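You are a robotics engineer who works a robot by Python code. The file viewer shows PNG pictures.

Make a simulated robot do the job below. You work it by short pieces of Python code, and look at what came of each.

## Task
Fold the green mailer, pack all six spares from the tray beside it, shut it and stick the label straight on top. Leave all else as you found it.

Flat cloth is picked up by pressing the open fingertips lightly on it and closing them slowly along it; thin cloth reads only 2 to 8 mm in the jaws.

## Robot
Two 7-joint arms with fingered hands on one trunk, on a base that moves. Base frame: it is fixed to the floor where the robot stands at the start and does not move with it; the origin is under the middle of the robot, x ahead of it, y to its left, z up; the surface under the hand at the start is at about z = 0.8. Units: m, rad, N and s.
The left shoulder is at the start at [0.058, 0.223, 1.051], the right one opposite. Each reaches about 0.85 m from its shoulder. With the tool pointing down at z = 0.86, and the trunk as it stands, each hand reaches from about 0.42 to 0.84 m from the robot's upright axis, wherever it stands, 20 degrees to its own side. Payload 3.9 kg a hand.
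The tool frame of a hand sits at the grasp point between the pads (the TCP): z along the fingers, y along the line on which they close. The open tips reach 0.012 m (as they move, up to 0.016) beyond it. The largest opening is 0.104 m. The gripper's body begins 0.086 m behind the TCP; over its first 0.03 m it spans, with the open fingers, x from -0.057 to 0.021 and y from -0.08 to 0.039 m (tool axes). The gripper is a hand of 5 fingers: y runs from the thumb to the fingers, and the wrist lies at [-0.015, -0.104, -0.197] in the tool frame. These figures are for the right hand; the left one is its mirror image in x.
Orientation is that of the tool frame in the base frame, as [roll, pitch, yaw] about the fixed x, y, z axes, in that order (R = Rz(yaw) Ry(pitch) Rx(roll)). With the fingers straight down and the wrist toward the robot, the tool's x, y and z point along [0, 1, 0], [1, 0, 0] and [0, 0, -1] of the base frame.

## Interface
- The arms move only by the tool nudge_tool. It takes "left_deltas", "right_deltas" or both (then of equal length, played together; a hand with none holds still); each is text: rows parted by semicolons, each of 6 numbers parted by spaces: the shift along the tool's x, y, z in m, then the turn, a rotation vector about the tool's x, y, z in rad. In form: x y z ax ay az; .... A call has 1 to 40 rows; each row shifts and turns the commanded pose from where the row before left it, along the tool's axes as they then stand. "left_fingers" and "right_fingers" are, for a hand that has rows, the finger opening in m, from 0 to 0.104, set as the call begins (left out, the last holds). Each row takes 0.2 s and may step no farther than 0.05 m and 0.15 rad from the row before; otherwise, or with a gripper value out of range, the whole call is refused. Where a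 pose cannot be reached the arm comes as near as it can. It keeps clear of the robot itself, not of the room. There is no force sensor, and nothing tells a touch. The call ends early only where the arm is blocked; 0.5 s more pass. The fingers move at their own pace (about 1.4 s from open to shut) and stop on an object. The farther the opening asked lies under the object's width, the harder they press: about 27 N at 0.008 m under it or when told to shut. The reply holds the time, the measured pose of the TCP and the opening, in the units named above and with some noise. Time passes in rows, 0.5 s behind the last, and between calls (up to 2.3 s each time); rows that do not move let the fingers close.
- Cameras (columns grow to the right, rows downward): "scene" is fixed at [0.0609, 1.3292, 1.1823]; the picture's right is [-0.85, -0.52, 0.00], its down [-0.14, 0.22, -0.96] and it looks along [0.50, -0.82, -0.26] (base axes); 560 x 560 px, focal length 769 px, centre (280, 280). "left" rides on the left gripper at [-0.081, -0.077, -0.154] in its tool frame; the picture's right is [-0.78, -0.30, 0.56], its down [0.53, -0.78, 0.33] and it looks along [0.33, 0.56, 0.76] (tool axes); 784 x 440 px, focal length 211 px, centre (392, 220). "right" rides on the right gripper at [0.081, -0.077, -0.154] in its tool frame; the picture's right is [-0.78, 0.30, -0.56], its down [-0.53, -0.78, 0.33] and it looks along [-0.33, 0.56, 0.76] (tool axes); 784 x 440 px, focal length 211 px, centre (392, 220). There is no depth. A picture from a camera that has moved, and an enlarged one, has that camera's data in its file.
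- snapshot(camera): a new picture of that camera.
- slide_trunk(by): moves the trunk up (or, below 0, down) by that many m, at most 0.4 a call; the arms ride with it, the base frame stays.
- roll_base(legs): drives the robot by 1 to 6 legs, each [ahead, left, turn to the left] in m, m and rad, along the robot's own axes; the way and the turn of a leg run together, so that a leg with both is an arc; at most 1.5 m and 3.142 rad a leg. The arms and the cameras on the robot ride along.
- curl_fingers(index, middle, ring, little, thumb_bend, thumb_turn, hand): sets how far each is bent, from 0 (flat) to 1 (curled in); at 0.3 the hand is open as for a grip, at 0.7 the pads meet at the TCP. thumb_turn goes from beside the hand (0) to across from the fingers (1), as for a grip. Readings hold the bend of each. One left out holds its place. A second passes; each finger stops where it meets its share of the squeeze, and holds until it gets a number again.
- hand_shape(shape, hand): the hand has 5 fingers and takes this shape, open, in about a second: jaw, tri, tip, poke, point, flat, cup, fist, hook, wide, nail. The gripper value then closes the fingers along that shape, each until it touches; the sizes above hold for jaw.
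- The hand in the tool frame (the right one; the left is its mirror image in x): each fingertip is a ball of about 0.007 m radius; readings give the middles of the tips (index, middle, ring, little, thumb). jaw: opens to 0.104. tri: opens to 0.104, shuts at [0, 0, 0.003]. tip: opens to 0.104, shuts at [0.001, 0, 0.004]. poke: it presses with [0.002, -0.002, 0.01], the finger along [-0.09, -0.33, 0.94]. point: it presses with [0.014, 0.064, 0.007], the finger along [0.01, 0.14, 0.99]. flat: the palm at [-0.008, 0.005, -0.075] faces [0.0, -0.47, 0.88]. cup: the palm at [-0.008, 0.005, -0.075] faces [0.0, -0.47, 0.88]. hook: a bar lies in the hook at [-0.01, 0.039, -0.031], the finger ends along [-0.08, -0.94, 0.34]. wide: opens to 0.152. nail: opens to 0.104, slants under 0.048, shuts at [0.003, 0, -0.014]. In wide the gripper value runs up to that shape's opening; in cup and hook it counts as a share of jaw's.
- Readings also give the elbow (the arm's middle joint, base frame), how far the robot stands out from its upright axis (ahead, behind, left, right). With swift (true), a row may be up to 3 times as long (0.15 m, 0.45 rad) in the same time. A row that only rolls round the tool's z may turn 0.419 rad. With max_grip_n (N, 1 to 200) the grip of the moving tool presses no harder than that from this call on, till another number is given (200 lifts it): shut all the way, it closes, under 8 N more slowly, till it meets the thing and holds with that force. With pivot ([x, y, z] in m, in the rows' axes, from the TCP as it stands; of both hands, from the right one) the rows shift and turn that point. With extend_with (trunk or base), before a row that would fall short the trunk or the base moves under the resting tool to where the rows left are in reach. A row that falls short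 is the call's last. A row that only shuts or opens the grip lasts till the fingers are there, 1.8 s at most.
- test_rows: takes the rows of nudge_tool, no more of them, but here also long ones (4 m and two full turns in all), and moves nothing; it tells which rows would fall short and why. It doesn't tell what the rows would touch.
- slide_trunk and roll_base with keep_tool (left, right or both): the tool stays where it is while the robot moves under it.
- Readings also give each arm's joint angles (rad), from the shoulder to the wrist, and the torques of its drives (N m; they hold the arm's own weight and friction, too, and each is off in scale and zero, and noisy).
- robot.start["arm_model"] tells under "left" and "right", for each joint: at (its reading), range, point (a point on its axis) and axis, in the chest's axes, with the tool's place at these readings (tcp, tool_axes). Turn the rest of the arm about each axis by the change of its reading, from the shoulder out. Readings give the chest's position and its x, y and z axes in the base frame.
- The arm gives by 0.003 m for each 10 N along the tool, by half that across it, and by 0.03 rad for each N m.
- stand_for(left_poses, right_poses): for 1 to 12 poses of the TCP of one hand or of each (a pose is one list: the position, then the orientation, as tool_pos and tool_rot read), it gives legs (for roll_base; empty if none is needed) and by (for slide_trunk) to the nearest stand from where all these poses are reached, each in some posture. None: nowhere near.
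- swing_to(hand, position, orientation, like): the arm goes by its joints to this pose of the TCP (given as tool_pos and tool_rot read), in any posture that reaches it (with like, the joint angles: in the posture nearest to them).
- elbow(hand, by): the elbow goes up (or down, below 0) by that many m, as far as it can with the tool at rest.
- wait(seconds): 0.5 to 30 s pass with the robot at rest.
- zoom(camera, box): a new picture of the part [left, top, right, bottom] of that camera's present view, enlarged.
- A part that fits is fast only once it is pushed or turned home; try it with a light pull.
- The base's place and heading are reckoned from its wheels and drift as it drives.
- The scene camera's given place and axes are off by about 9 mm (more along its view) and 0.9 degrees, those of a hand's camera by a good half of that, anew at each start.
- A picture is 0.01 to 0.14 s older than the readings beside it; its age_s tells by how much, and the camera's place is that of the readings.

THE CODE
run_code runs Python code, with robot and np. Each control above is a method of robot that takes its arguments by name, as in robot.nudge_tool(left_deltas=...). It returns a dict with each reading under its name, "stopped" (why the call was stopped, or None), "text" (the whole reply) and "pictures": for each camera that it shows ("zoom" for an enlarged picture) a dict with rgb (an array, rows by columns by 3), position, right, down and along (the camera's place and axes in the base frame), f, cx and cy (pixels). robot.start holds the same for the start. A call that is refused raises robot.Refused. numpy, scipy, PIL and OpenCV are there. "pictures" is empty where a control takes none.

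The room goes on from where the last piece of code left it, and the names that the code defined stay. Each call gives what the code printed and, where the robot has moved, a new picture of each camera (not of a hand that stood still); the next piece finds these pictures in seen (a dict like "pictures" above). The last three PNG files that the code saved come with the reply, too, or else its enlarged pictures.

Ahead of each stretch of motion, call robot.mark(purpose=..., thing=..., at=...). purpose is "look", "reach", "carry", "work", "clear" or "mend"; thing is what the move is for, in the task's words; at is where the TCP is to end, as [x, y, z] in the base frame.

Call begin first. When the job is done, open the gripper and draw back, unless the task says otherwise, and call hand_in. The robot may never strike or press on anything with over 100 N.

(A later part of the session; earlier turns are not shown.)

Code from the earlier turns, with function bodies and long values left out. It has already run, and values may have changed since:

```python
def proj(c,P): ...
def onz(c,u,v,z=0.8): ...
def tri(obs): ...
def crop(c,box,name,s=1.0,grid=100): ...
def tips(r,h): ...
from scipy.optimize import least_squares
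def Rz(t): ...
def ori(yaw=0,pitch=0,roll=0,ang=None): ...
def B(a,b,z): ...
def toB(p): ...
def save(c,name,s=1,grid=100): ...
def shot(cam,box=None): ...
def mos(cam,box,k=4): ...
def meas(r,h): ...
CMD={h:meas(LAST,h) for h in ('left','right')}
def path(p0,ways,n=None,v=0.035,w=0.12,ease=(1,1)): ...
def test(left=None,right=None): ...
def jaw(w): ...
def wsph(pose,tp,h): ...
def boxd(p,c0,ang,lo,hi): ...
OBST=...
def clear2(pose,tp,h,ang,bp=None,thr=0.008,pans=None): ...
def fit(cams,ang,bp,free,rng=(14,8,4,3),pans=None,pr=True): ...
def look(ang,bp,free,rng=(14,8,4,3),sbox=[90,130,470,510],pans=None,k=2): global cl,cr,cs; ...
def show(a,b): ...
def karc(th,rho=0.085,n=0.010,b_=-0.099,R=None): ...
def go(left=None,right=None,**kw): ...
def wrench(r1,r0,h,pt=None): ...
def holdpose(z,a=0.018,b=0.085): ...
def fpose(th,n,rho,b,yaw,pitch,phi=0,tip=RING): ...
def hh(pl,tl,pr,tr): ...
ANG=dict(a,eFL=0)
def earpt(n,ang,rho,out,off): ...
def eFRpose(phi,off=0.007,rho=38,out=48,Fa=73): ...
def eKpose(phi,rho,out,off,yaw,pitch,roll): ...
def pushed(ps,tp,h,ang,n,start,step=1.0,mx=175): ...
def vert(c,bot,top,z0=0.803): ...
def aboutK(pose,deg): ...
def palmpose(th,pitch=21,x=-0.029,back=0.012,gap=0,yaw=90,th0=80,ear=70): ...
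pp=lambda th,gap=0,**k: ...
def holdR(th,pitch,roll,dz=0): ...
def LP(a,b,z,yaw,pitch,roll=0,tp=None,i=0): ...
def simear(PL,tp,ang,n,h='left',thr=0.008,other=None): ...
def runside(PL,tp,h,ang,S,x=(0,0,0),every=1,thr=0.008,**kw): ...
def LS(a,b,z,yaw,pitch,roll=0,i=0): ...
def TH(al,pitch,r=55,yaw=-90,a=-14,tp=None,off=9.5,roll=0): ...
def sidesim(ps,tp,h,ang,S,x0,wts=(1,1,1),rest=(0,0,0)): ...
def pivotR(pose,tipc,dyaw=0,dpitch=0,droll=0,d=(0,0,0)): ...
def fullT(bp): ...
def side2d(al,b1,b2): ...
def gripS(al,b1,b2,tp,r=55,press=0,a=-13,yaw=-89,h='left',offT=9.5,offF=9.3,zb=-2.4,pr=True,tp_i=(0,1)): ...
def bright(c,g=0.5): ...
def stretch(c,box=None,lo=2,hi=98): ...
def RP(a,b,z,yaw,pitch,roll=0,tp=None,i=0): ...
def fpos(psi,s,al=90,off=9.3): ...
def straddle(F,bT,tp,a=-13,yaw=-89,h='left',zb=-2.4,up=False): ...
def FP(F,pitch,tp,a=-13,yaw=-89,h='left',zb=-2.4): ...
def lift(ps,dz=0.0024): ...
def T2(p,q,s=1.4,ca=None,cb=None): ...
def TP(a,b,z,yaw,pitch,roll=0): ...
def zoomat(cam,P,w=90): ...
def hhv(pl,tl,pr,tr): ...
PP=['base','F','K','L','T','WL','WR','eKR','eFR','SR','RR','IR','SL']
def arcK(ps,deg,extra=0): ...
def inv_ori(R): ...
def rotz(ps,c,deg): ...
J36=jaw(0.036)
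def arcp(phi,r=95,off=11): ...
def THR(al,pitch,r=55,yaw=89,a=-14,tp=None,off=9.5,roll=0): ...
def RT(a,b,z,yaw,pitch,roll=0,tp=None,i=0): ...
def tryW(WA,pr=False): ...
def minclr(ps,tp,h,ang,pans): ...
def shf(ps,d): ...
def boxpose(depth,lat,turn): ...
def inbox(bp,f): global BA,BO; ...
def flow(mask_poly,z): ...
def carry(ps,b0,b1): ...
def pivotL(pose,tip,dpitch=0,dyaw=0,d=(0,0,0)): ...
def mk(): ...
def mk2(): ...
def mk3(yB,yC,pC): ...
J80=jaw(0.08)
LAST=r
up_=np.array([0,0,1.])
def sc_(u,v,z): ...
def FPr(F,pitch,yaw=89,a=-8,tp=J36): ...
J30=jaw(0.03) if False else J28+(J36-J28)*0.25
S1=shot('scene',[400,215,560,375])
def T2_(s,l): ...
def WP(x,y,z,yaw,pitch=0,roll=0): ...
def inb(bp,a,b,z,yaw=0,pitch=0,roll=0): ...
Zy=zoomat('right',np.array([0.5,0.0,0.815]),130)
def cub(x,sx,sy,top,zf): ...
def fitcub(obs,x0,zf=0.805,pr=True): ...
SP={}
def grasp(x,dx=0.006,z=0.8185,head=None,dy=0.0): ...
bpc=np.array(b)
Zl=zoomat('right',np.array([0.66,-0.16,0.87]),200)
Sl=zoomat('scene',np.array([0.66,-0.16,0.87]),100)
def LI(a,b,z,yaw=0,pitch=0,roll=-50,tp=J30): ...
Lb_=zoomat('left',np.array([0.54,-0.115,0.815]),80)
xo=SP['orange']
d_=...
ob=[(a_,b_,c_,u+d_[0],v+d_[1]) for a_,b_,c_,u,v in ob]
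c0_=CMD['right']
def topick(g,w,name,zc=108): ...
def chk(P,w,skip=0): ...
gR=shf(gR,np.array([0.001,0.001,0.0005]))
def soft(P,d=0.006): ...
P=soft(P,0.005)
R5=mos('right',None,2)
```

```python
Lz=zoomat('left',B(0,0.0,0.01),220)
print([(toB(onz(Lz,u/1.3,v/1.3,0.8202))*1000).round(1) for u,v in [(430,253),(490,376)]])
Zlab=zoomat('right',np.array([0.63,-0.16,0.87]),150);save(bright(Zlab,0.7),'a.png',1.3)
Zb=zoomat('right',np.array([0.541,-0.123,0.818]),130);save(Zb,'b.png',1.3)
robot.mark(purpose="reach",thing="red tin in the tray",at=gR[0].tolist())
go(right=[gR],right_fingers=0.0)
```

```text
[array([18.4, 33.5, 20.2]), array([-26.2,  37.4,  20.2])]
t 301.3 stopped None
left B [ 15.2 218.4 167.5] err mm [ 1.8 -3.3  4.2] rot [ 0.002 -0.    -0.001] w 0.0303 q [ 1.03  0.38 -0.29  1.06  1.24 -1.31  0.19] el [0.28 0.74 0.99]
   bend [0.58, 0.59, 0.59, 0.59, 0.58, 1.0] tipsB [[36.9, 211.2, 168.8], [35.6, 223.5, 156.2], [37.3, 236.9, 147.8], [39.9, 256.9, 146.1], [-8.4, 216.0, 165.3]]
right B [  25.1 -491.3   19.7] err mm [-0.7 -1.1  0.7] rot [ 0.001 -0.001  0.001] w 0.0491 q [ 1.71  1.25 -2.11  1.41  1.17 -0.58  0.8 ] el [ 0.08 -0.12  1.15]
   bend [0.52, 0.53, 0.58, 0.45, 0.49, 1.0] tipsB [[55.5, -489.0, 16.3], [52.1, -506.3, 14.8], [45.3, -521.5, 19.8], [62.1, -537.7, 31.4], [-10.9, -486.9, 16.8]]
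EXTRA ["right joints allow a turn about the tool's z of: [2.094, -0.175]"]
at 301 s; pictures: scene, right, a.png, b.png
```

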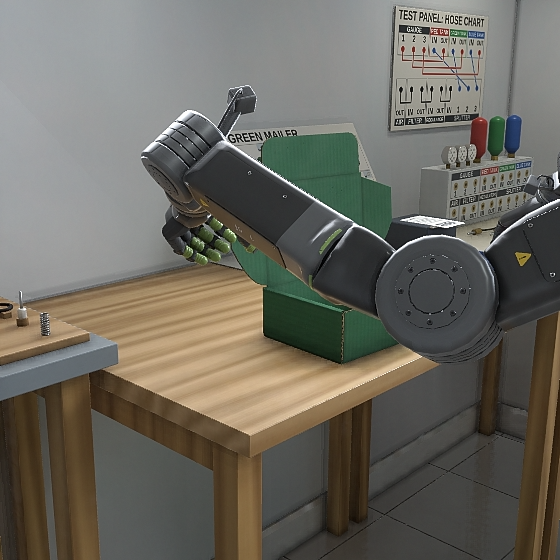

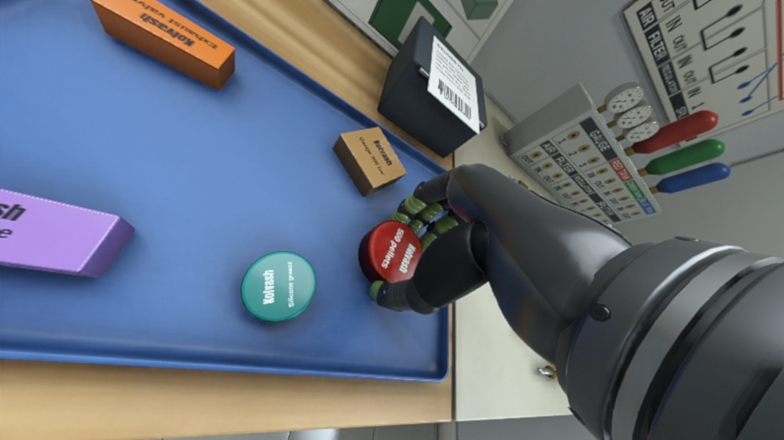

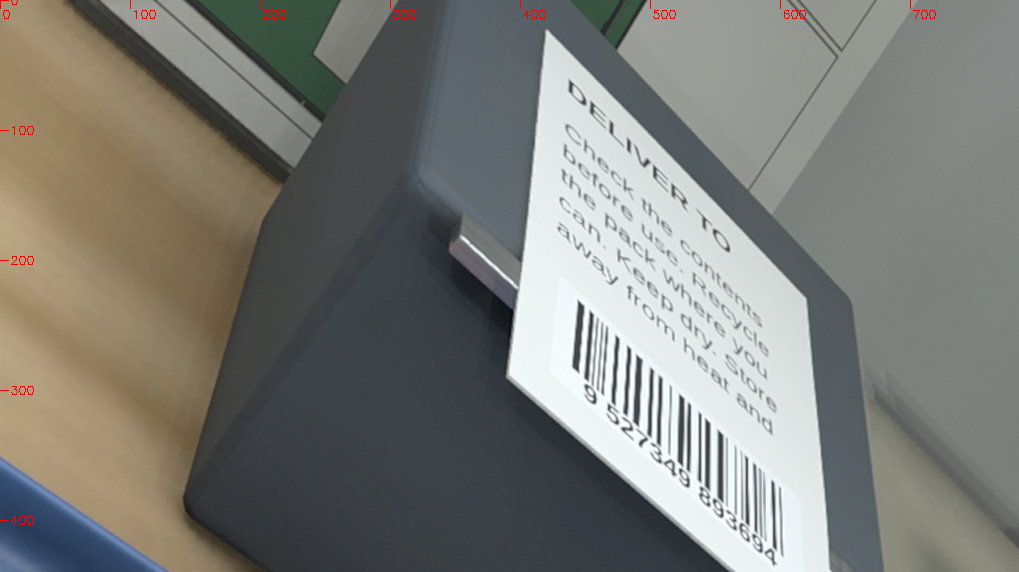

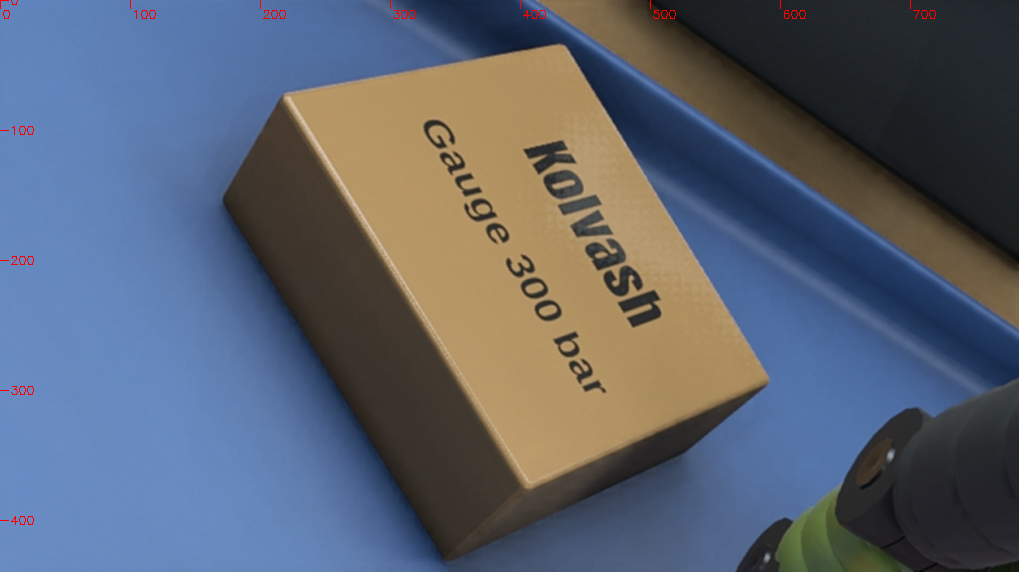

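```python
SP['brown']=fitcub([(Zb,1.3,1,[(-1,1,1,283,93),(1,1,1,566,44),(1,-1,1,769,380),(-1,-1,1,525,489),(-1,1,0,222,201),(-1,-1,0,447,561),(1,-1,0,685,453)]),(S1,1.8,0.3,[(1,1,1,306,263),(-1,1,1,355,289),(-1,-1,1,531,284),(1,1,0,305,320),(-1,1,0,354,355),(-1,-1,0,528,350)])],SP['brown'][:6])
def toplace(a1,b1,z1,yaw=0,zc=112):
    c0=CMD['right'];y0=inv_ori(c0[1])[0]
    e=inb(bpc,-4,-135,zc,yaw+0.15*(y0-yaw))
    mid=0.65*c0[0]+0.35*e[0];mid[2]=0.888
    ways=[shf(c0,up_*0.04),(mid,ori(y0+0.4*(yaw-y0))),e]
    if b1>-40: ways+=[inb(bpc,a1-2,b1-32,zc-4,yaw)]
    else: ways+=[inb(bpc,a1-2,b1-22,zc-4,yaw)]
    ways+=[inb(bpc,a1,b1,max(72,z1+32),yaw),inb(bpc,a1,b1,z1,yaw)]
    return soft(path(c0,ways,v=0.036),0.005)
P=toplace(0,0,16.5);chk(P,0.071,2);print(np.array([toB(p_[0])*1000 for p_ in P]).round(0).tolist())
robot.mark(purpose="carry",thing="red tin into the mailer",at=P[-1][0].tolist())
go(right=P)
save(bright(zoomat('left',B(0,0.0,0.01),220),0.6),'a.png',1.3)
Zq=zoomat('right',B(0,0.06,0.01),330);save(bright(Zq,0.6),'b.png',1.3)
```

```text
c [ 0.5429 -0.1241] head -52.0 w,l [49.1 55.1] top 0.8257 floor 0.8045 rms 0.23
clear [] hands 118 rows 20
every row is in reach
right fingertips at the last pose, as now bent (base frame): [[0.584, 0.33, 0.813], [0.579, 0.314, 0.813], [0.57, 0.3, 0.817], [0.584, 0.281, 0.829], [0.519, 0.341, 0.814]]
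[[26.0, -490.0, 38.0], [26.0, -490.0, 61.0], [24.0, -469.0, 72.0], [21.0, -430.0, 80.0], [17.0, -385.0, 85.0], [14.0, -349.0, 91.0], [11.0, -315.0, 96.0], [7.0, -280.0, 101.0], [4.0, -245.0, 105.0], [1.0, -211.0, 108.0], [-2.0, -176.0, 111.0], [-4.0, -141.0, 112.0], [-4.0, -105.0, 112.0], [-4.0, -68.0, 111.0], [-2.0, -36.0, 108.0], [-0.0, -7.0, 89.0], [0.0, 0.0, 57.0], [0.0, 0.0, 30.0], [0.0, 0.0, 21.0], [0.0, 0.0, 16.0]]
t 305.8 stopped None
left B [ 14.8 220.  165. ] err mm [ 1.4 -1.8  1.7] rot [ 0.004 -0.001 -0.001] w 0.0303 q [ 1.03  0.39 -0.29  1.08  1.24 -1.32  0.2 ] el [0.28 0.74 0.99]
   bend [0.58, 0.59, 0.59, 0.59, 0.58, 1.0] tipsB [[36.4, 212.7, 166.3], [35.2, 225.0, 153.7], [36.9, 238.4, 145.2], [39.5, 258.4, 143.5], [-8.9, 217.6, 162.9]]
right B [-0.  -0.8 18.4] err mm [-0.  -0.8  1.9] rot [-0.003  0.002  0.006] w 0.0488 q [ 1.62  0.25 -1.97  1.4   0.92 -1.11  1.65] el [0.3  0.11 1.13]
   bend [0.52, 0.53, 0.58, 0.5, 0.49, 1.0] tipsB [[29.9, 5.2, 15.1], [28.6, -12.4, 13.6], [22.7, -27.7, 18.1], [33.7, -42.2, 30.4], [-36.2, -0.8, 15.4]]
EXTRA ["right joints allow a turn about the tool's z of: [1.222, -0.873]"]
at 306 s; pictures: scene, right, a.png, b.png
```

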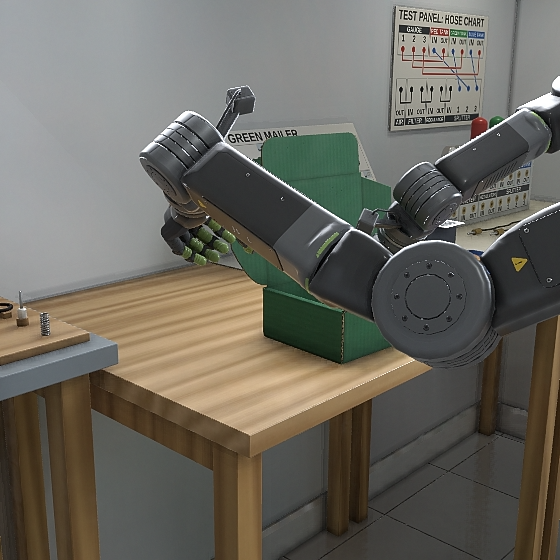

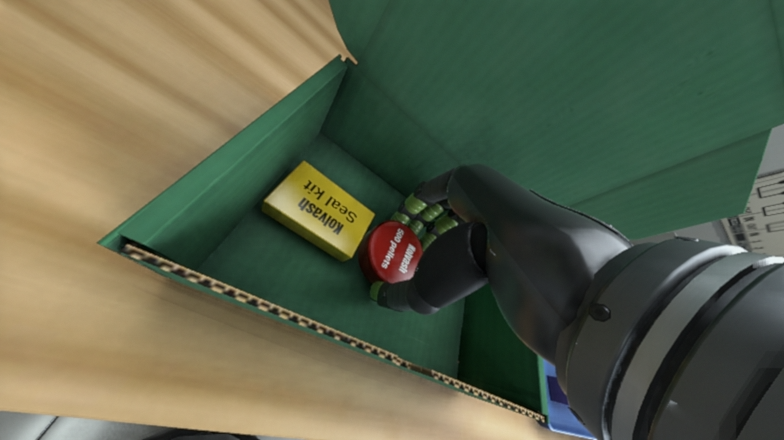

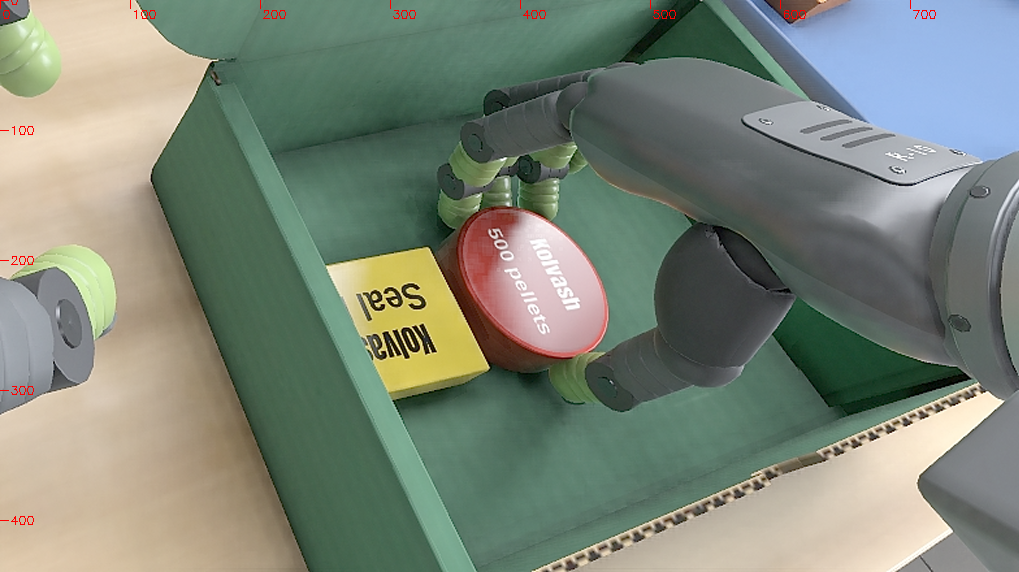

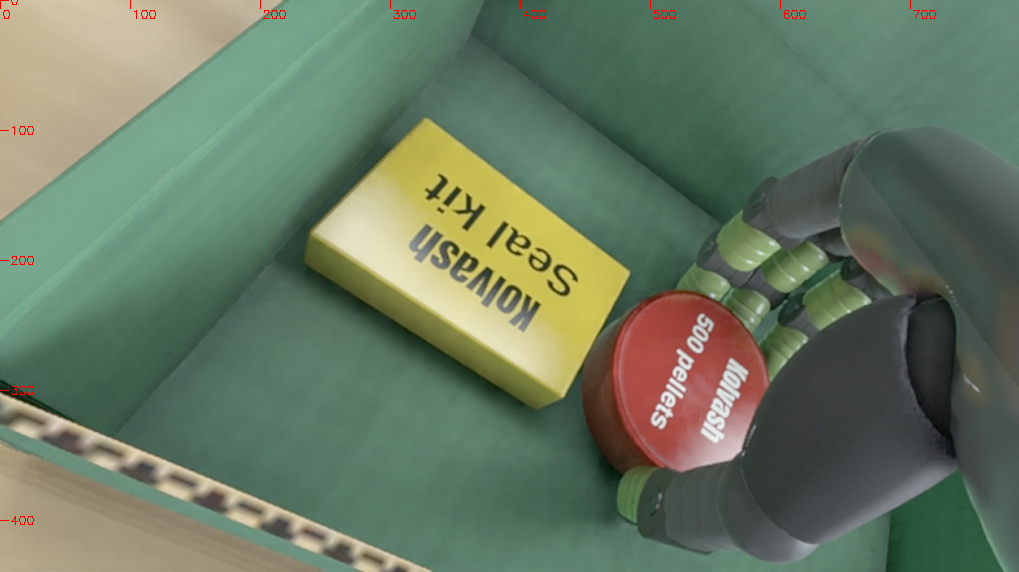

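```python
xy_=fitcub([(Zq,1.3,1,[(1,1,1,426,118),(-1,1,1,310,232),(-1,-1,1,564,398),(1,-1,1,631,272),(-1,1,0,305,263),(-1,-1,0,537,409)])],[0.57,0.4,-0.3,0.044,0.069,0.82],zf=0.803)
print([(toB(cub(xy_,sx,sy,1,0.803))*1000).round(1) for sx in (1,-1) for sy in (1,-1)])
print([(toB(onz(Zq,u/1.3,v/1.3,xy_[6]))*1000).round(1) for u,v in [(470,38),(275,258),(120,432),(718,222)]])
P_=np.array([onz(Zq,u/1.3,v/1.3,0.8215) for u,v in [(685,290),(640,306),(613,350),(620,410),(655,462),(735,315),(765,365)]])
s_=least_squares(lambda x:np.linalg.norm(P_[:,:2]-x[:2],axis=1)-x[2],[0.55,0.33,0.03]);print(toB(np.r_[s_.x[:2],0.8])*1000,s_.x[2])
```

```text
c [0.5727 0.4001] head -18.6 w,l [44.2 69.4] top 0.8212 floor 0.803 rms 0.12
[array([ 24.2, 102.2,  21.2]), array([19.7, 32.9, 21.2]), array([-19.9, 105.1,  21.2]), array([-24.5,  35.8,  21.2])]
[array([ 74.4, 110.3,   3. ]), array([-22.4, 110.6,   3. ]), array([-68.6, 110.8,   3. ]), array([75.1,  2.7,  3. ])]
[0.2221 0.0579 0.    ] 0.028758320559115435
at 306 s; pictures: none, as the robot has not moved
```

```python
fl=tri([(Zlab,547/1.3,30/1.3),(Zl,527/1.3,176/1.3),(Sl,283/1.6,396/1.6)]);fr=tri([(Zlab,806/1.3,298/1.3),(Zl,654/1.3,318/1.3),(Sl,463/1.6,356/1.6)])
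print(fl,fr)
zl=(fl[0][2]+fr[0][2])/2
LC=np.array([onz(Zlab,547/1.3,30/1.3,zl),onz(Zlab,806/1.3,298/1.3,zl),onz(R5,671/0.7,187/0.7,zl),onz(Zlab,507/1.3,376/1.3,zl)]);print(LC.round(4),np.linalg.norm(LC-np.roll(LC,1,0),axis=1))
print('peel',tri([(Zlab,460/1.3,236/1.3),(Zl,520/1.3,353/1.3),(Sl,580/1.6,460/1.6)]))
print('corner top',tri([(Zlab,415/1.3,180/1.3),(Zl,497/1.3,320/1.3),(Sl,530/1.6,468/1.6)]),'bottom',onz(Zlab,185/1.3,505/1.3,0.8),onz(R5,622/0.7,219/0.7,0.8))
print(OBST['disp'])
```

```text
(array([ 0.7087, -0.1726,  0.8758]), [0.0006623058287271489, 0.0012164030090040805, 0.000599427144585399]) (array([ 0.6934, -0.2461,  0.8762]), [0.0006582422647876487, 0.0014074123777196767, 0.0007744721356720992])
[[ 0.7065 -0.1722  0.876 ]
 [ 0.6922 -0.2458  0.876 ]
 [ 0.582  -0.2242  0.876 ]
 [ 0.5941 -0.1495  0.876 ]] [0.1146 0.075  0.1123 0.0756]
peel (array([ 0.624 , -0.1442,  0.8743]), [0.0004826856016034451, 0.001234516818542865, 0.0008935675481522624])
corner top (array([ 0.6327, -0.1374,  0.8729]), [0.00016621436921468582, 0.0007489762078458004, 0.0007495992171888746]) bottom [ 0.6376 -0.1389  0.8   ] [ 0.6185 -0.2566  0.8   ]
(array([ 0.6189, -0.1062,  0.8   ]), np.float64(-0.2071403995019341), [0, -0.14, 0], [0.15, 0, 0.09])
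at 306 s; pictures: none, as the robot has not moved
```

```python
LH_=np.radians(-11.3);LN=(LC[2]+LC[3])/2
OBST['label']=(np.r_[LN[:2],0.8],LH_,[0,-0.038,0.075],[0.114,0.038,0.077])
OBST['disp']=(np.r_[LN[:2],0.8],LH_,[0.028,-0.06,0],[0.17,0.06,0.076])
def JW(w): return J36+(J80-J36)*(w-0.036)/0.044
def obclr(P,w,names=('label','disp')):
    o={}
    for n in names:
        best=(9,'')
        for ps in P:
            p,rad,l=wsph(ps,JW(w),'right');d=boxd(p,*OBST[n])-rad;i=d.argmin()
            if d[i]<best[0]: best=(d[i],l[i])
        o[n]=(round(best[0]*1000,1),str(best[1]))
    return o
xb=SP['brown']
for head,dx,pitch,w in [(-52,0.006,0,0.062),(-52,-0.003,0,0.062),(-52,-0.003,5,0.062),(-52,0.0,5,0.060),(38,0.005,0,0.068),(38,0.005,4,0.068)]:
    R=ori(head,pitch,0,ang=0.0);g=(np.r_[xb[:2],0.8195]+ori(head,0,0,ang=0.0)[:,0]*dx,R)
    print(head,dx,pitch,obclr([shf(g,up_*z) for z in np.arange(0,0.07,0.005)],w),obclr([shf(g,up_*z-np.array([1,-0.5,0])*max(0,z-0.012)*0.6) for z in np.arange(0,0.07,0.005)],w))
```

```text
-52 0.006 0 {'label': (np.float64(3.3), 'index1'), 'disp': (np.float64(31.3), 'index1')} {'label': (np.float64(5.3), 'index1'), 'disp': (np.float64(31.3), 'index1')}
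-52 -0.003 0 {'label': (np.float64(9.1), 'index1'), 'disp': (np.float64(37.1), 'index1')} {'label': (np.float64(10.9), 'index1'), 'disp': (np.float64(37.1), 'index1')}
-52 -0.003 5 {'label': (np.float64(11.7), 'index1'), 'disp': (np.float64(39.7), 'index1')} {'label': (np.float64(12.2), 'index1'), 'disp': (np.float64(39.7), 'index1')}
-52 0.0 5 {'label': (np.float64(10.1), 'index1'), 'disp': (np.float64(38.1), 'index1')} {'label': (np.float64(10.8), 'index1'), 'disp': (np.float64(38.1), 'index1')}
38 0.005 0 {'label': (np.float64(10.4), 'little1'), 'disp': (np.float64(19.1), 'little2')} {'label': (np.float64(10.4), 'little1'), 'disp': (np.float64(19.1), 'little2')}
38 0.005 4 {'label': (np.float64(9.2), 'little1'), 'disp': (np.float64(20.5), 'little2')} {'label': (np.float64(9.2), 'little1'), 'disp': (np.float64(20.5), 'little2')}
at 306 s; pictures: none, as the robot has not moved
```

```python
gB=grasp(xb,dx=-0.002,z=0.8188);gB=shf(gB,np.array([0.0005,0.001,0]))
c0=CMD['right'];yg=inv_ori(gB[1])[0]
ways=[inb(bpc,0,0,62),inb(bpc,-3,-42,106),inb(bpc,-4,-135,112,-6),WP(0.522,-0.03,0.893,-44),shf(gB,np.array([-0.006,0.008,0.05])),shf(gB,up_*0.018),gB]
P=soft([c0]+path(c0,ways,v=0.038),0.004);chk(P,0.065);print(obclr(path(c0,ways,n=80),0.065))
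for yaw_,b_ in ((8,-62),(10,-63)): print(clear2(inb(bpc,-3,b_,16,yaw_),JW(0.062),'right',ANG,thr=0.012,pans=PP))
```

```text
clear ['label:index1 9.1', 'label:index1 11.9'] hands 118 rows 19
every row is in reach
right fingertips at the last pose, as now bent (base frame): [[0.563, -0.145, 0.815], [0.549, -0.155, 0.815], [0.533, -0.16, 0.819], [0.528, -0.179, 0.831], [0.518, -0.097, 0.816]]
{'label': (np.float64(8.4), 'index1'), 'disp': (np.float64(36.0), 'index1')}
['base:middle3+ 1.4', 'eKR:little1+ 7.3', 'SR:little1+ 10.2', 'RR:little1- 5.3', 'IR:little1- 3.9', 'table:middle3 4.1']
['base:middle3+ 1.4', 'eKR:little1+ 7.8', 'SR:little1+ 10.7', 'RR:little1- 5.8', 'IR:little1- 4.4', 'table:middle3 4.1']
at 306 s; pictures: scene
```

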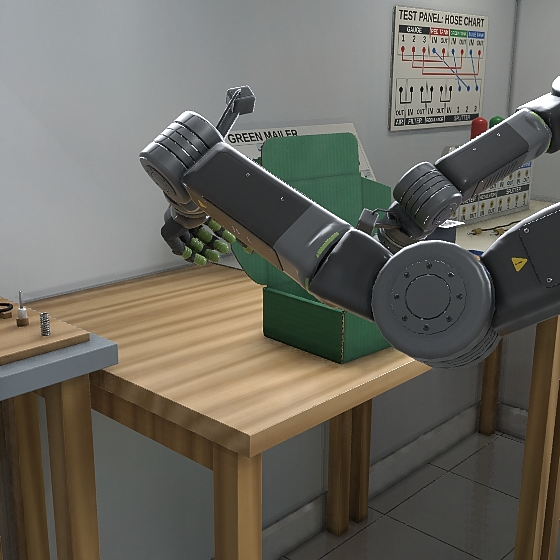

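```python
robot.mark(purpose="reach",thing="brown spare (Gauge) in the tray",at=gB[0].tolist())
go(right=P,right_fingers=0.065)
print(((tips(LAST,'right')-np.r_[xb[:2],0.8])@Rz(xb[2])*1000).round(1))
save(bright(zoomat('left',B(0,0.0,0.01),220),0.6),'a.png',1.3)
R6=mos('right',None,2);save(R6,'b.png',0.7)
```

```text
t 311.1 stopped None
left B [ 15.  219.  166.6] err mm [ 1.7 -2.8  3.3] rot [ 0.002 -0.001  0.001] w 0.0303 q [ 1.03  0.39 -0.29  1.07  1.24 -1.31  0.2 ] el [0.28 0.74 0.99]
   bend [0.58, 0.59, 0.59, 0.59, 0.58, 1.0] tipsB [[36.7, 211.7, 167.9], [35.5, 224.0, 155.3], [37.2, 237.4, 146.9], [39.8, 257.4, 145.1], [-8.6, 216.6, 164.4]]
right B [ 102.9 -447.1   19.5] err mm [-0.8 -1.1  0.7] rot [-0.002 -0.     0.001] w 0.0652 q [ 1.62  0.89 -2.02  1.11  1.07 -0.92  1.4 ] el [ 0.18 -0.06  1.14]
   bend [0.45, 0.45, 0.45, 0.45, 0.45, 0.99] tipsB [[137.7, -465.9, 15.4], [128.1, -480.1, 15.7], [118.3, -492.4, 20.1], [110.8, -505.5, 32.2], [71.0, -423.0, 16.8]]
EXTRA ["right joints allow a turn about the tool's z of: [0.873, -0.698]"]
[[ 38.6   3.7  15.4]
 [ 39.6 -13.4  15.7]
 [ 39.2 -29.1  20.1]
 [ 41.2 -44.1  32.2]
 [-40.4  -2.4  16.8]]
at 311 s; pictures: scene, right, a.png, b.png
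```

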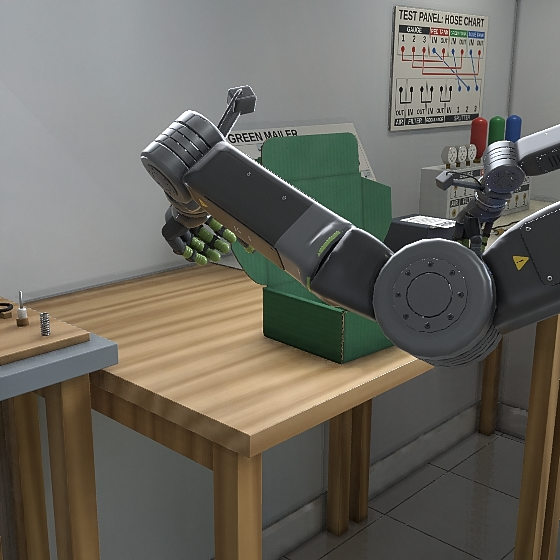

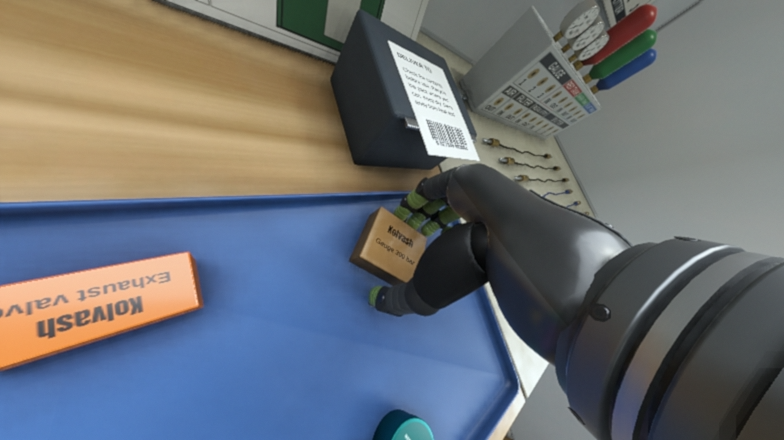

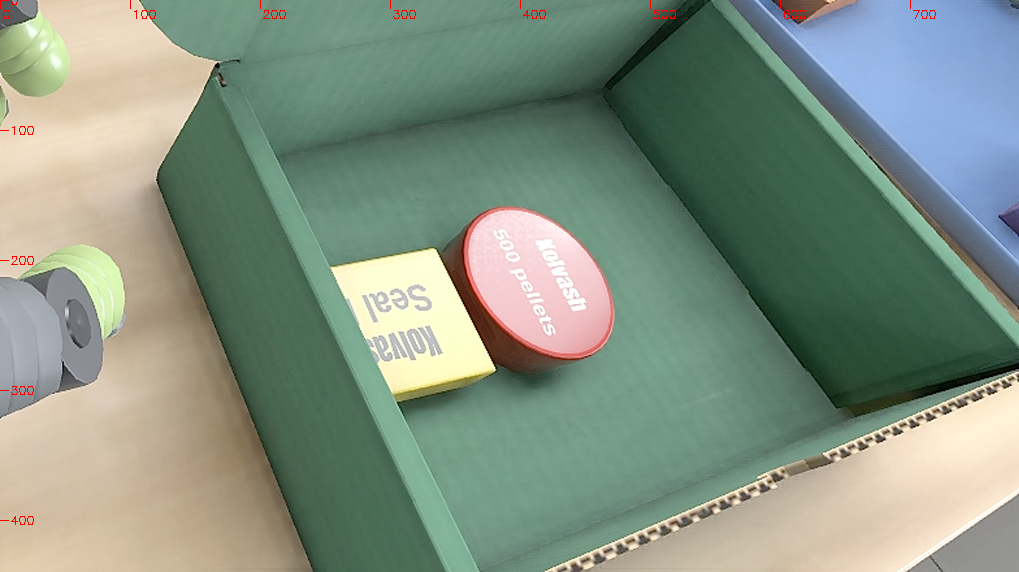

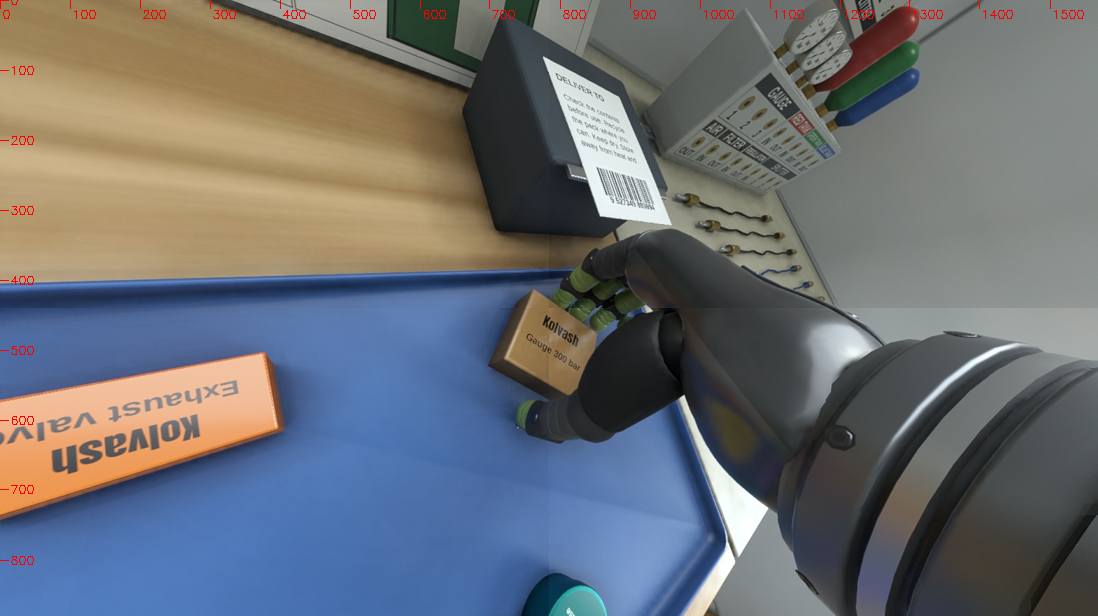

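```python
Zlab2=zoomat('right',np.array([0.635,-0.19,0.876]),270);save(bright(Zlab2,0.8),'a.png',1.3)
robot.mark(purpose="reach",thing="brown spare (Gauge) in the tray",at=gB[0].tolist())
go(right=[gB],right_fingers=0.0)
Zb=zoomat('right',np.array([0.541,-0.123,0.818]),170);save(Zb,'b.png',1.3)
```

```text
t 312.6 stopped None
left B [ 15.  218.8 166.8] err mm [ 1.6 -3.   3.5] rot [ 0.004 -0.001  0.002] w 0.0303 q [ 1.03  0.39 -0.29  1.07  1.24 -1.31  0.2 ] el [0.28 0.74 0.99]
   bend [0.58, 0.59, 0.59, 0.59, 0.58, 1.0] tipsB [[36.6, 211.5, 168.1], [35.5, 223.8, 155.5], [37.2, 237.2, 147.1], [39.8, 257.1, 145.3], [-8.6, 216.5, 164.6]]
right B [ 102.8 -447.3   19.5] err mm [-0.9 -1.3  0.7] rot [-0.001 -0.     0.001] w 0.0425 q [ 1.62  0.89 -2.02  1.11  1.07 -0.92  1.4 ] el [ 0.18 -0.06  1.14]
   bend [0.54, 0.54, 0.55, 0.59, 0.54, 1.0] tipsB [[128.3, -459.7, 15.6], [117.6, -473.5, 15.9], [107.7, -486.1, 19.4], [96.6, -495.1, 31.5], [77.8, -427.3, 17.0]]
EXTRA ["right joints allow a turn about the tool's z of: [0.873, -0.698]"]
at 313 s; pictures: scene, right, a.png, b.png
```

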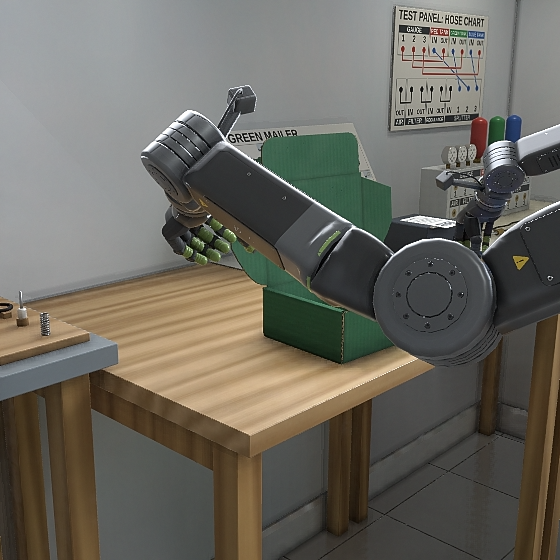

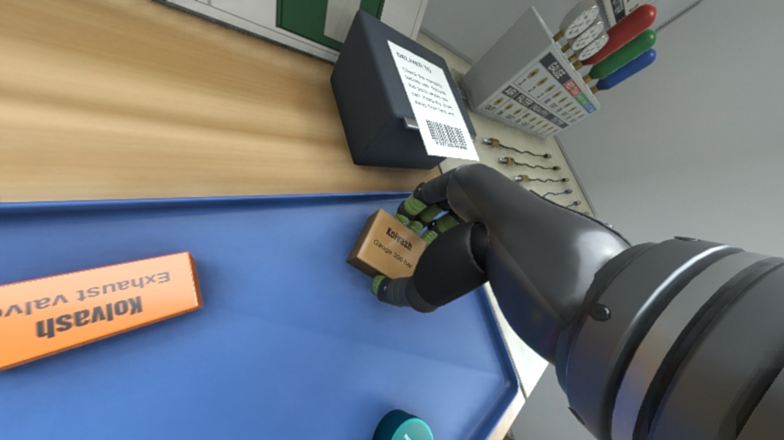

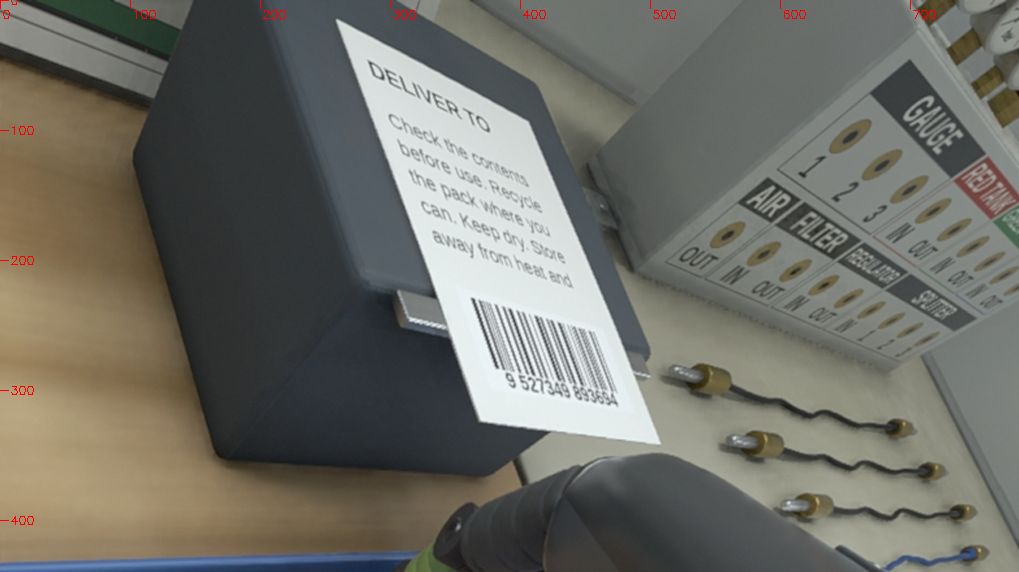

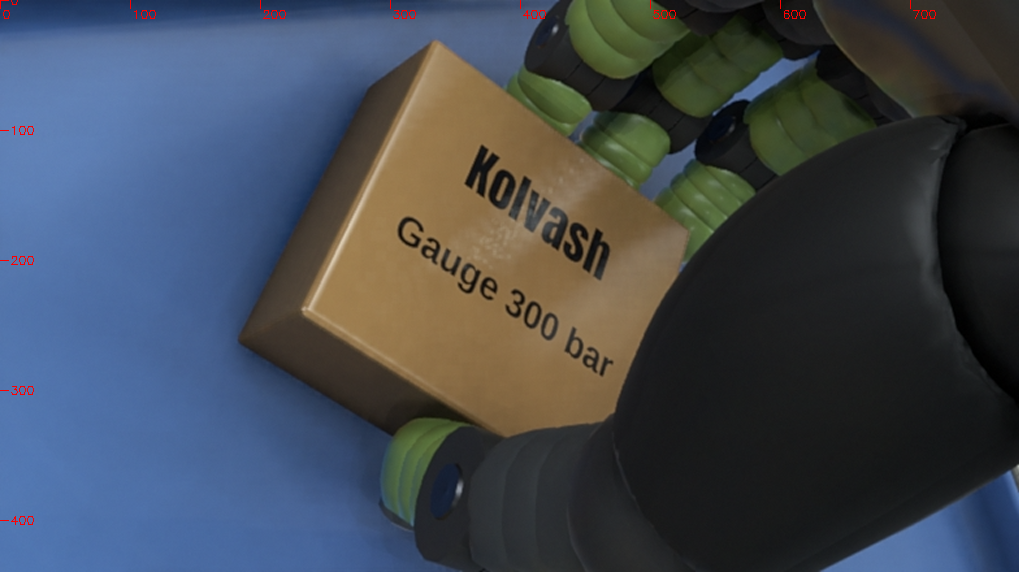

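```python
xb2=fitcub([(Zb,1.3,1,[(1,1,1,436,39),(-1,1,1,303,310),(1,-1,1,691,231),(-1,1,0,238,340),(1,1,0,368,90)])],xb[:6])
mR=meas(LAST,'right')
def inhand(x): return np.array([(cub(x,sx,sy,t,x[6])-mR[0])@mR[1] for sx in (1,-1) for sy in (1,-1) for t in (0,)])
IH=inhand(xb2);print((IH*1000).round(1))
for yaw_,b_ in ((8,-62),(11,-64),(14,-66)):
    ps=inb(bpc,-3,b_,17,yaw_);C_=toB(ps[0]+IH@ps[1].T)*1000
    e=C_[2]-C_[0];e/=np.linalg.norm(e);d=C_[0][:2]-[0.2,0.1]
    print(yaw_,C_[:,:2].round(0).tolist(),'gap to tin',abs(d[0]*e[1]-d[1]*e[0])-28.8,[c for c in clear2(ps,JW(0.06),'right',ANG,thr=0.008,pans=PP) if c[:2] in('IR','K:','F:','RR')])
```

```text
c [ 0.5441 -0.12  ] head -54.3 w,l [48.6 55. ] top 0.827 floor 0.805 rms 0.06
[[ 32.6  23.2  14.5]
 [-22.3  21.   14.5]
 [ 34.6 -25.3  14.5]
 [-20.4 -27.5  14.5]]
8 [[15.0, -26.0], [21.0, -81.0], [-33.0, -31.0], [-27.0, -86.0]] gap to tin -0.855347974694741 ['RR:little1- 5.3', 'IR:little1- 3.9']
11 [[14.0, -28.0], [22.0, -82.0], [-34.0, -35.0], [-26.0, -89.0]] gap to tin 0.5465025784160247 ['RR:little1- 5.6', 'IR:little3- 4.3']
14 [[12.0, -29.0], [23.0, -83.0], [-36.0, -39.0], [-25.0, -92.0]] gap to tin 1.744271541861746 ['RR:little1- 6.0', 'IR:little3- 4.7']
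at 313 s; pictures: none, as the robot has not moved
```

```python
c0=CMD['right']
ways=[shf(c0,up_*0.018),shf(c0,np.array([-0.010,0.012,0.05])),WP(0.52,0.0,0.895,-32),inb(bpc,-6,-150,112,10),inb(bpc,-4,-88,108,14),inb(bpc,-3,-67.5,72,14),inb(bpc,-3,-67.5,16.8,14)]
P=soft(path(c0,ways,v=0.034,w=0.11),0.005);chk(P,0.05);print(obclr(path(c0,ways,n=80),0.05))
fine=path(c0,ways,n=100);print(min(minclr(p_,JW(0.05),'right',ANG,['IR','RR','SR']) for p_ in fine))
robot.mark(purpose="carry",thing="brown spare (Gauge) into the mailer",at=P[-1][0].tolist())
go(right=P)
save(bright(zoomat('left',B(0,-0.02,0.01),220),0.6),'a.png',1.3)
Zq=zoomat('right',B(0,-0.02,0.01),330);save(bright(Zq,0.6),'b.png',1.3)
```

```text
clear ['label:index1 10.8', 'eKR:little3+ 5.4', 'RR:little3+ 3.6', 'IR:little3- 2.1', 'eKR:little3+ 5.4', 'RR:little2+ 5.1', 'IR:little3- 2.1', 'eKR:little3+ 5.4', 'RR:little1- 4.6', 'IR:little3- 2.1', 'eKR:little3+ 5.4', 'RR:little1- 4.2', 'IR:little3- 2.1'] hands 208 rows 18
every row is in reach
right fingertips at the last pose, as now bent (base frame): [[0.562, 0.273, 0.814], [0.561, 0.256, 0.814], [0.56, 0.239, 0.818], [0.557, 0.225, 0.83], [0.502, 0.269, 0.814]]
{'label': (np.float64(10.4), 'index1'), 'disp': (np.float64(38.1), 'index1')}
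2.1406882292247227
t 316.6 stopped None
left B [ 14.2 220.6 166.1] err mm [ 0.8 -1.2  2.8] rot [ 0.003 -0.001  0.001] w 0.0303 q [ 1.03  0.39 -0.29  1.08  1.24 -1.32  0.2 ] el [0.28 0.74 0.99]
   bend [0.58, 0.59, 0.59, 0.59, 0.58, 1.0] tipsB [[35.9, 213.3, 167.4], [34.7, 225.5, 154.8], [36.4, 239.0, 146.3], [39.0, 258.9, 144.6], [-9.4, 218.2, 163.9]]
right B [ -3.3 -68.3  18.1] err mm [-0.3 -0.8  1.3] rot [ 0.001 -0.001 -0.002] w 0.0425 q [ 1.64  0.51 -2.    1.59  0.86 -0.91  1.41] el [0.26 0.03 1.14]
   bend [0.54, 0.54, 0.55, 0.59, 0.54, 1.0] tipsB [[22.3, -56.1, 14.2], [26.3, -73.2, 14.5], [29.1, -88.6, 18.0], [30.1, -103.0, 30.1], [-34.6, -75.4, 15.6]]
EXTRA ["right joints allow a turn about the tool's z of: [1.92, -0.524]"]
at 317 s; pictures: scene, right, a.png, b.png
```

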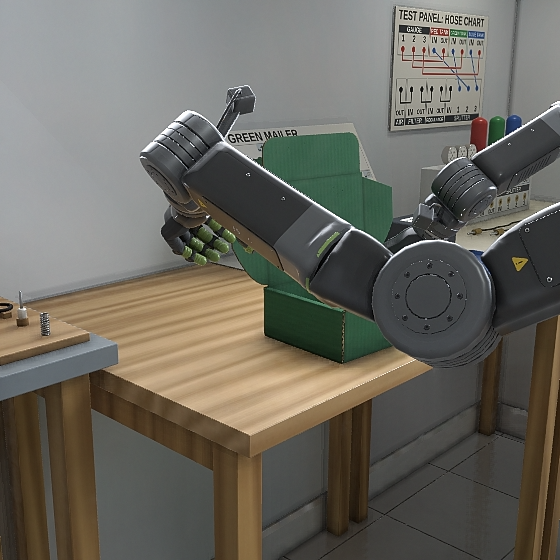

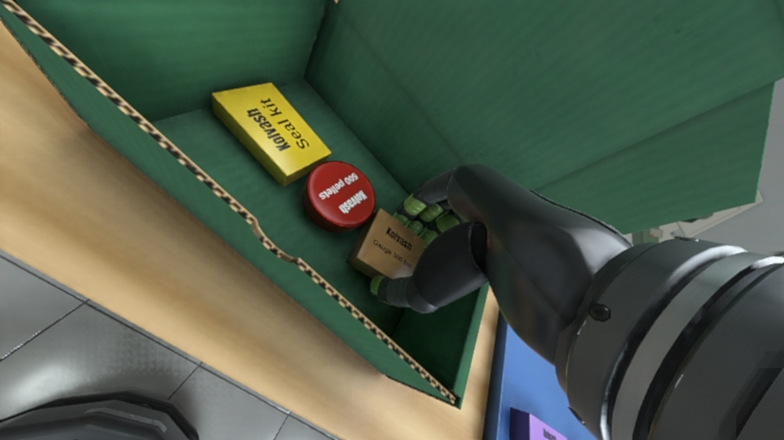

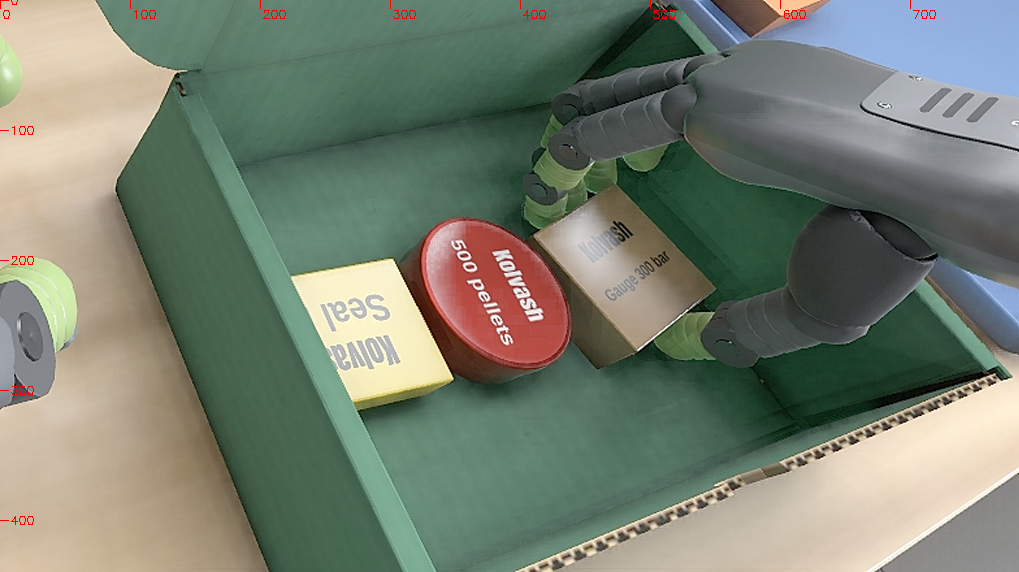

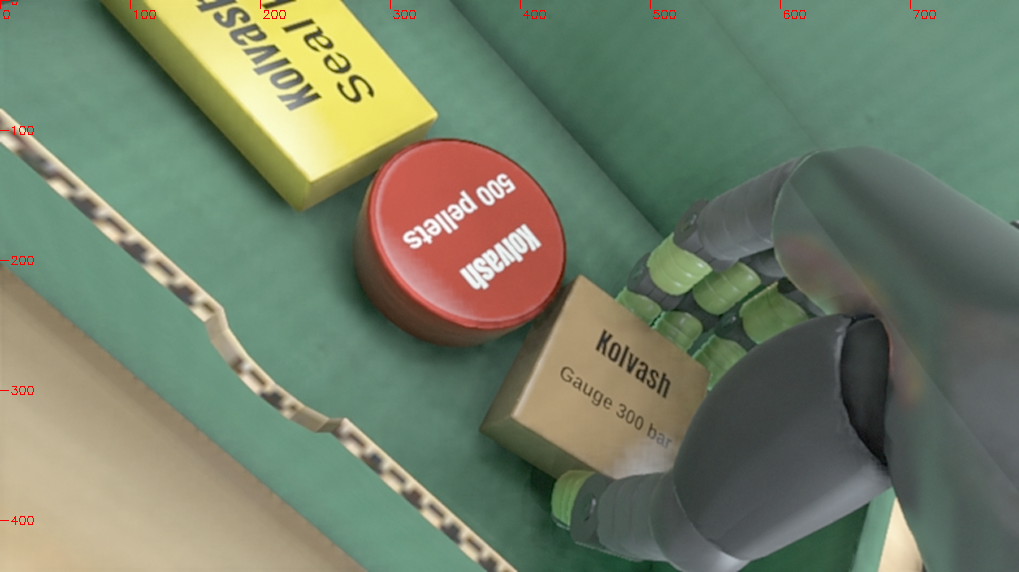

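```python
tq=np.array([np.cos(np.radians(-10.5)),np.sin(np.radians(-10.5))])
P_=np.array([onz(R5,u/0.7,v/0.7,0.823) for u,v in [(395,352),(441,396),(384,449),(338,404),(355,366),(426,362),(425,432),(352,437)]])
s_=least_squares(lambda x:np.linalg.norm(P_[:,:2]-x[:2],axis=1)-x[2],[0.42,-0.06,0.02]);print(s_.x.round(4));ct=s_.x[:2]
Zt=crop(R5,[int(250/0.7),int(330/0.7),int(560/0.7),int(600/0.7)]) if False else None
for nm_,u,v,z_ in [('foot',390,488,0.805),('rim in',390,511,0.814),('rim out',390,520,0.814),('foot',100,480,0.805),('rim in',100,497,0.814)]:
    p_=onz(R5,u/0.7,v/0.7,z_);print(nm_,p_.round(4),((p_[:2]-ct)@tq*1000).round(1))
```

```text
[ 0.4223 -0.0631  0.0195]
foot [ 0.3865 -0.0702  0.805 ] -33.9
rim in [ 0.3796 -0.0702  0.814 ] -40.7
rim out [ 0.3765 -0.0707  0.814 ] -43.6
foot [0.3965 0.011  0.805 ] -38.8
rim in [0.3928 0.0064 0.814 ] -41.6
at 317 s; pictures: none, as the robot has not moved
```

```python
SP['teal'][:2]=[0.4217,-0.0628]
gT=grasp(SP['teal'],dx=0.002,head=-47,z=0.818);gT=shf(gT,np.array([0.001,0.001,0]))
c0=CMD['right']
ways=[inb(bpc,-3,-66,70,14),inb(bpc,-5,-88,108,12),inb(bpc,-8,-160,110,0),WP(0.44,-0.005,0.89,-40),shf(gT,up_*0.045),gT]
P=soft([c0]+path(c0,ways,v=0.038),0.004);chk(P,0.056)
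print(min(minclr(p_,JW(0.056),'right',ANG,['IR','RR','SR']) for p_ in path(c0,ways,n=100)))
robot.mark(purpose="reach",thing="teal tin in the tray",at=gT[0].tolist())
go(right=P,right_fingers=0.056)
print(((tips(LAST,'right')-np.r_[SP['teal'][:2],0.8])@Rz(np.radians(-47))*1000).round(1))
a,b=fit([mos('left',None,2),shot('scene',[170,90,550,470])],ANG,bpc,['x','y','th','F','K'],pans=['F','K','L','T','WL','WR','SR','SL'])
save(bright(zoomat('left',B(0,0.0,0.01),220),0.6),'a.png',1.3)
```

```text
clear ['RR:little1- 4.3', 'IR:little3- 2.7', 'IR:little3- 3.7', 'IR:little3- 6.0'] hands 208 rows 17
every row is in reach
right fingertips at the last pose, as now bent (base frame): [[0.446, -0.078, 0.814], [0.433, -0.09, 0.814], [0.421, -0.1, 0.818], [0.408, -0.108, 0.83], [0.401, -0.038, 0.815]]
2.925806060550415
t 321.2 stopped None
left B [ 15.6 219.  165.8] err mm [ 2.3 -2.8  2.5] rot [ 0.005 -0.     0.001] w 0.0303 q [ 1.03  0.38 -0.29  1.06  1.24 -1.31  0.19] el [0.28 0.74 0.99]
   bend [0.58, 0.59, 0.59, 0.59, 0.58, 1.0] tipsB [[37.3, 211.6, 167.1], [36.1, 223.9, 154.5], [37.9, 237.4, 146.0], [40.5, 257.3, 144.3], [-8.0, 216.7, 163.6]]
right B [ -26.7 -415.6   17.8] err mm [-0.3 -1.4 -0.2] rot [-0.001  0.004  0.   ] w 0.0567 q [ 1.71  1.2  -2.11  1.78  0.77 -1.08  1.7 ] el [ 0.1  -0.11  1.15]
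   bend [0.49, 0.48, 0.49, 0.48, 0.47, 1.0] tipsB [[6.9, -428.9, 13.8], [-2.9, -444.2, 13.6], [-12.1, -458.3, 17.0], [-17.8, -471.2, 29.4], [-57.0, -396.3, 14.7]]
EXTRA ["right joints allow a turn about the tool's z of: [2.269, -0.698]"]
[[ 35.9   8.7  13.8]
 [ 35.8  -9.4  13.6]
 [ 35.5 -26.3  17. ]
 [ 37.6 -40.3  29.4]
 [-35.5   2.2  14.7]]
fit {'x': 0.5541, 'y': 0.3305, 'th': -0.2633, 'F': 89.1, 'K': 83.5} n 524 inl 280 med 0.89
at 321 s; pictures: scene, right, a.png
```

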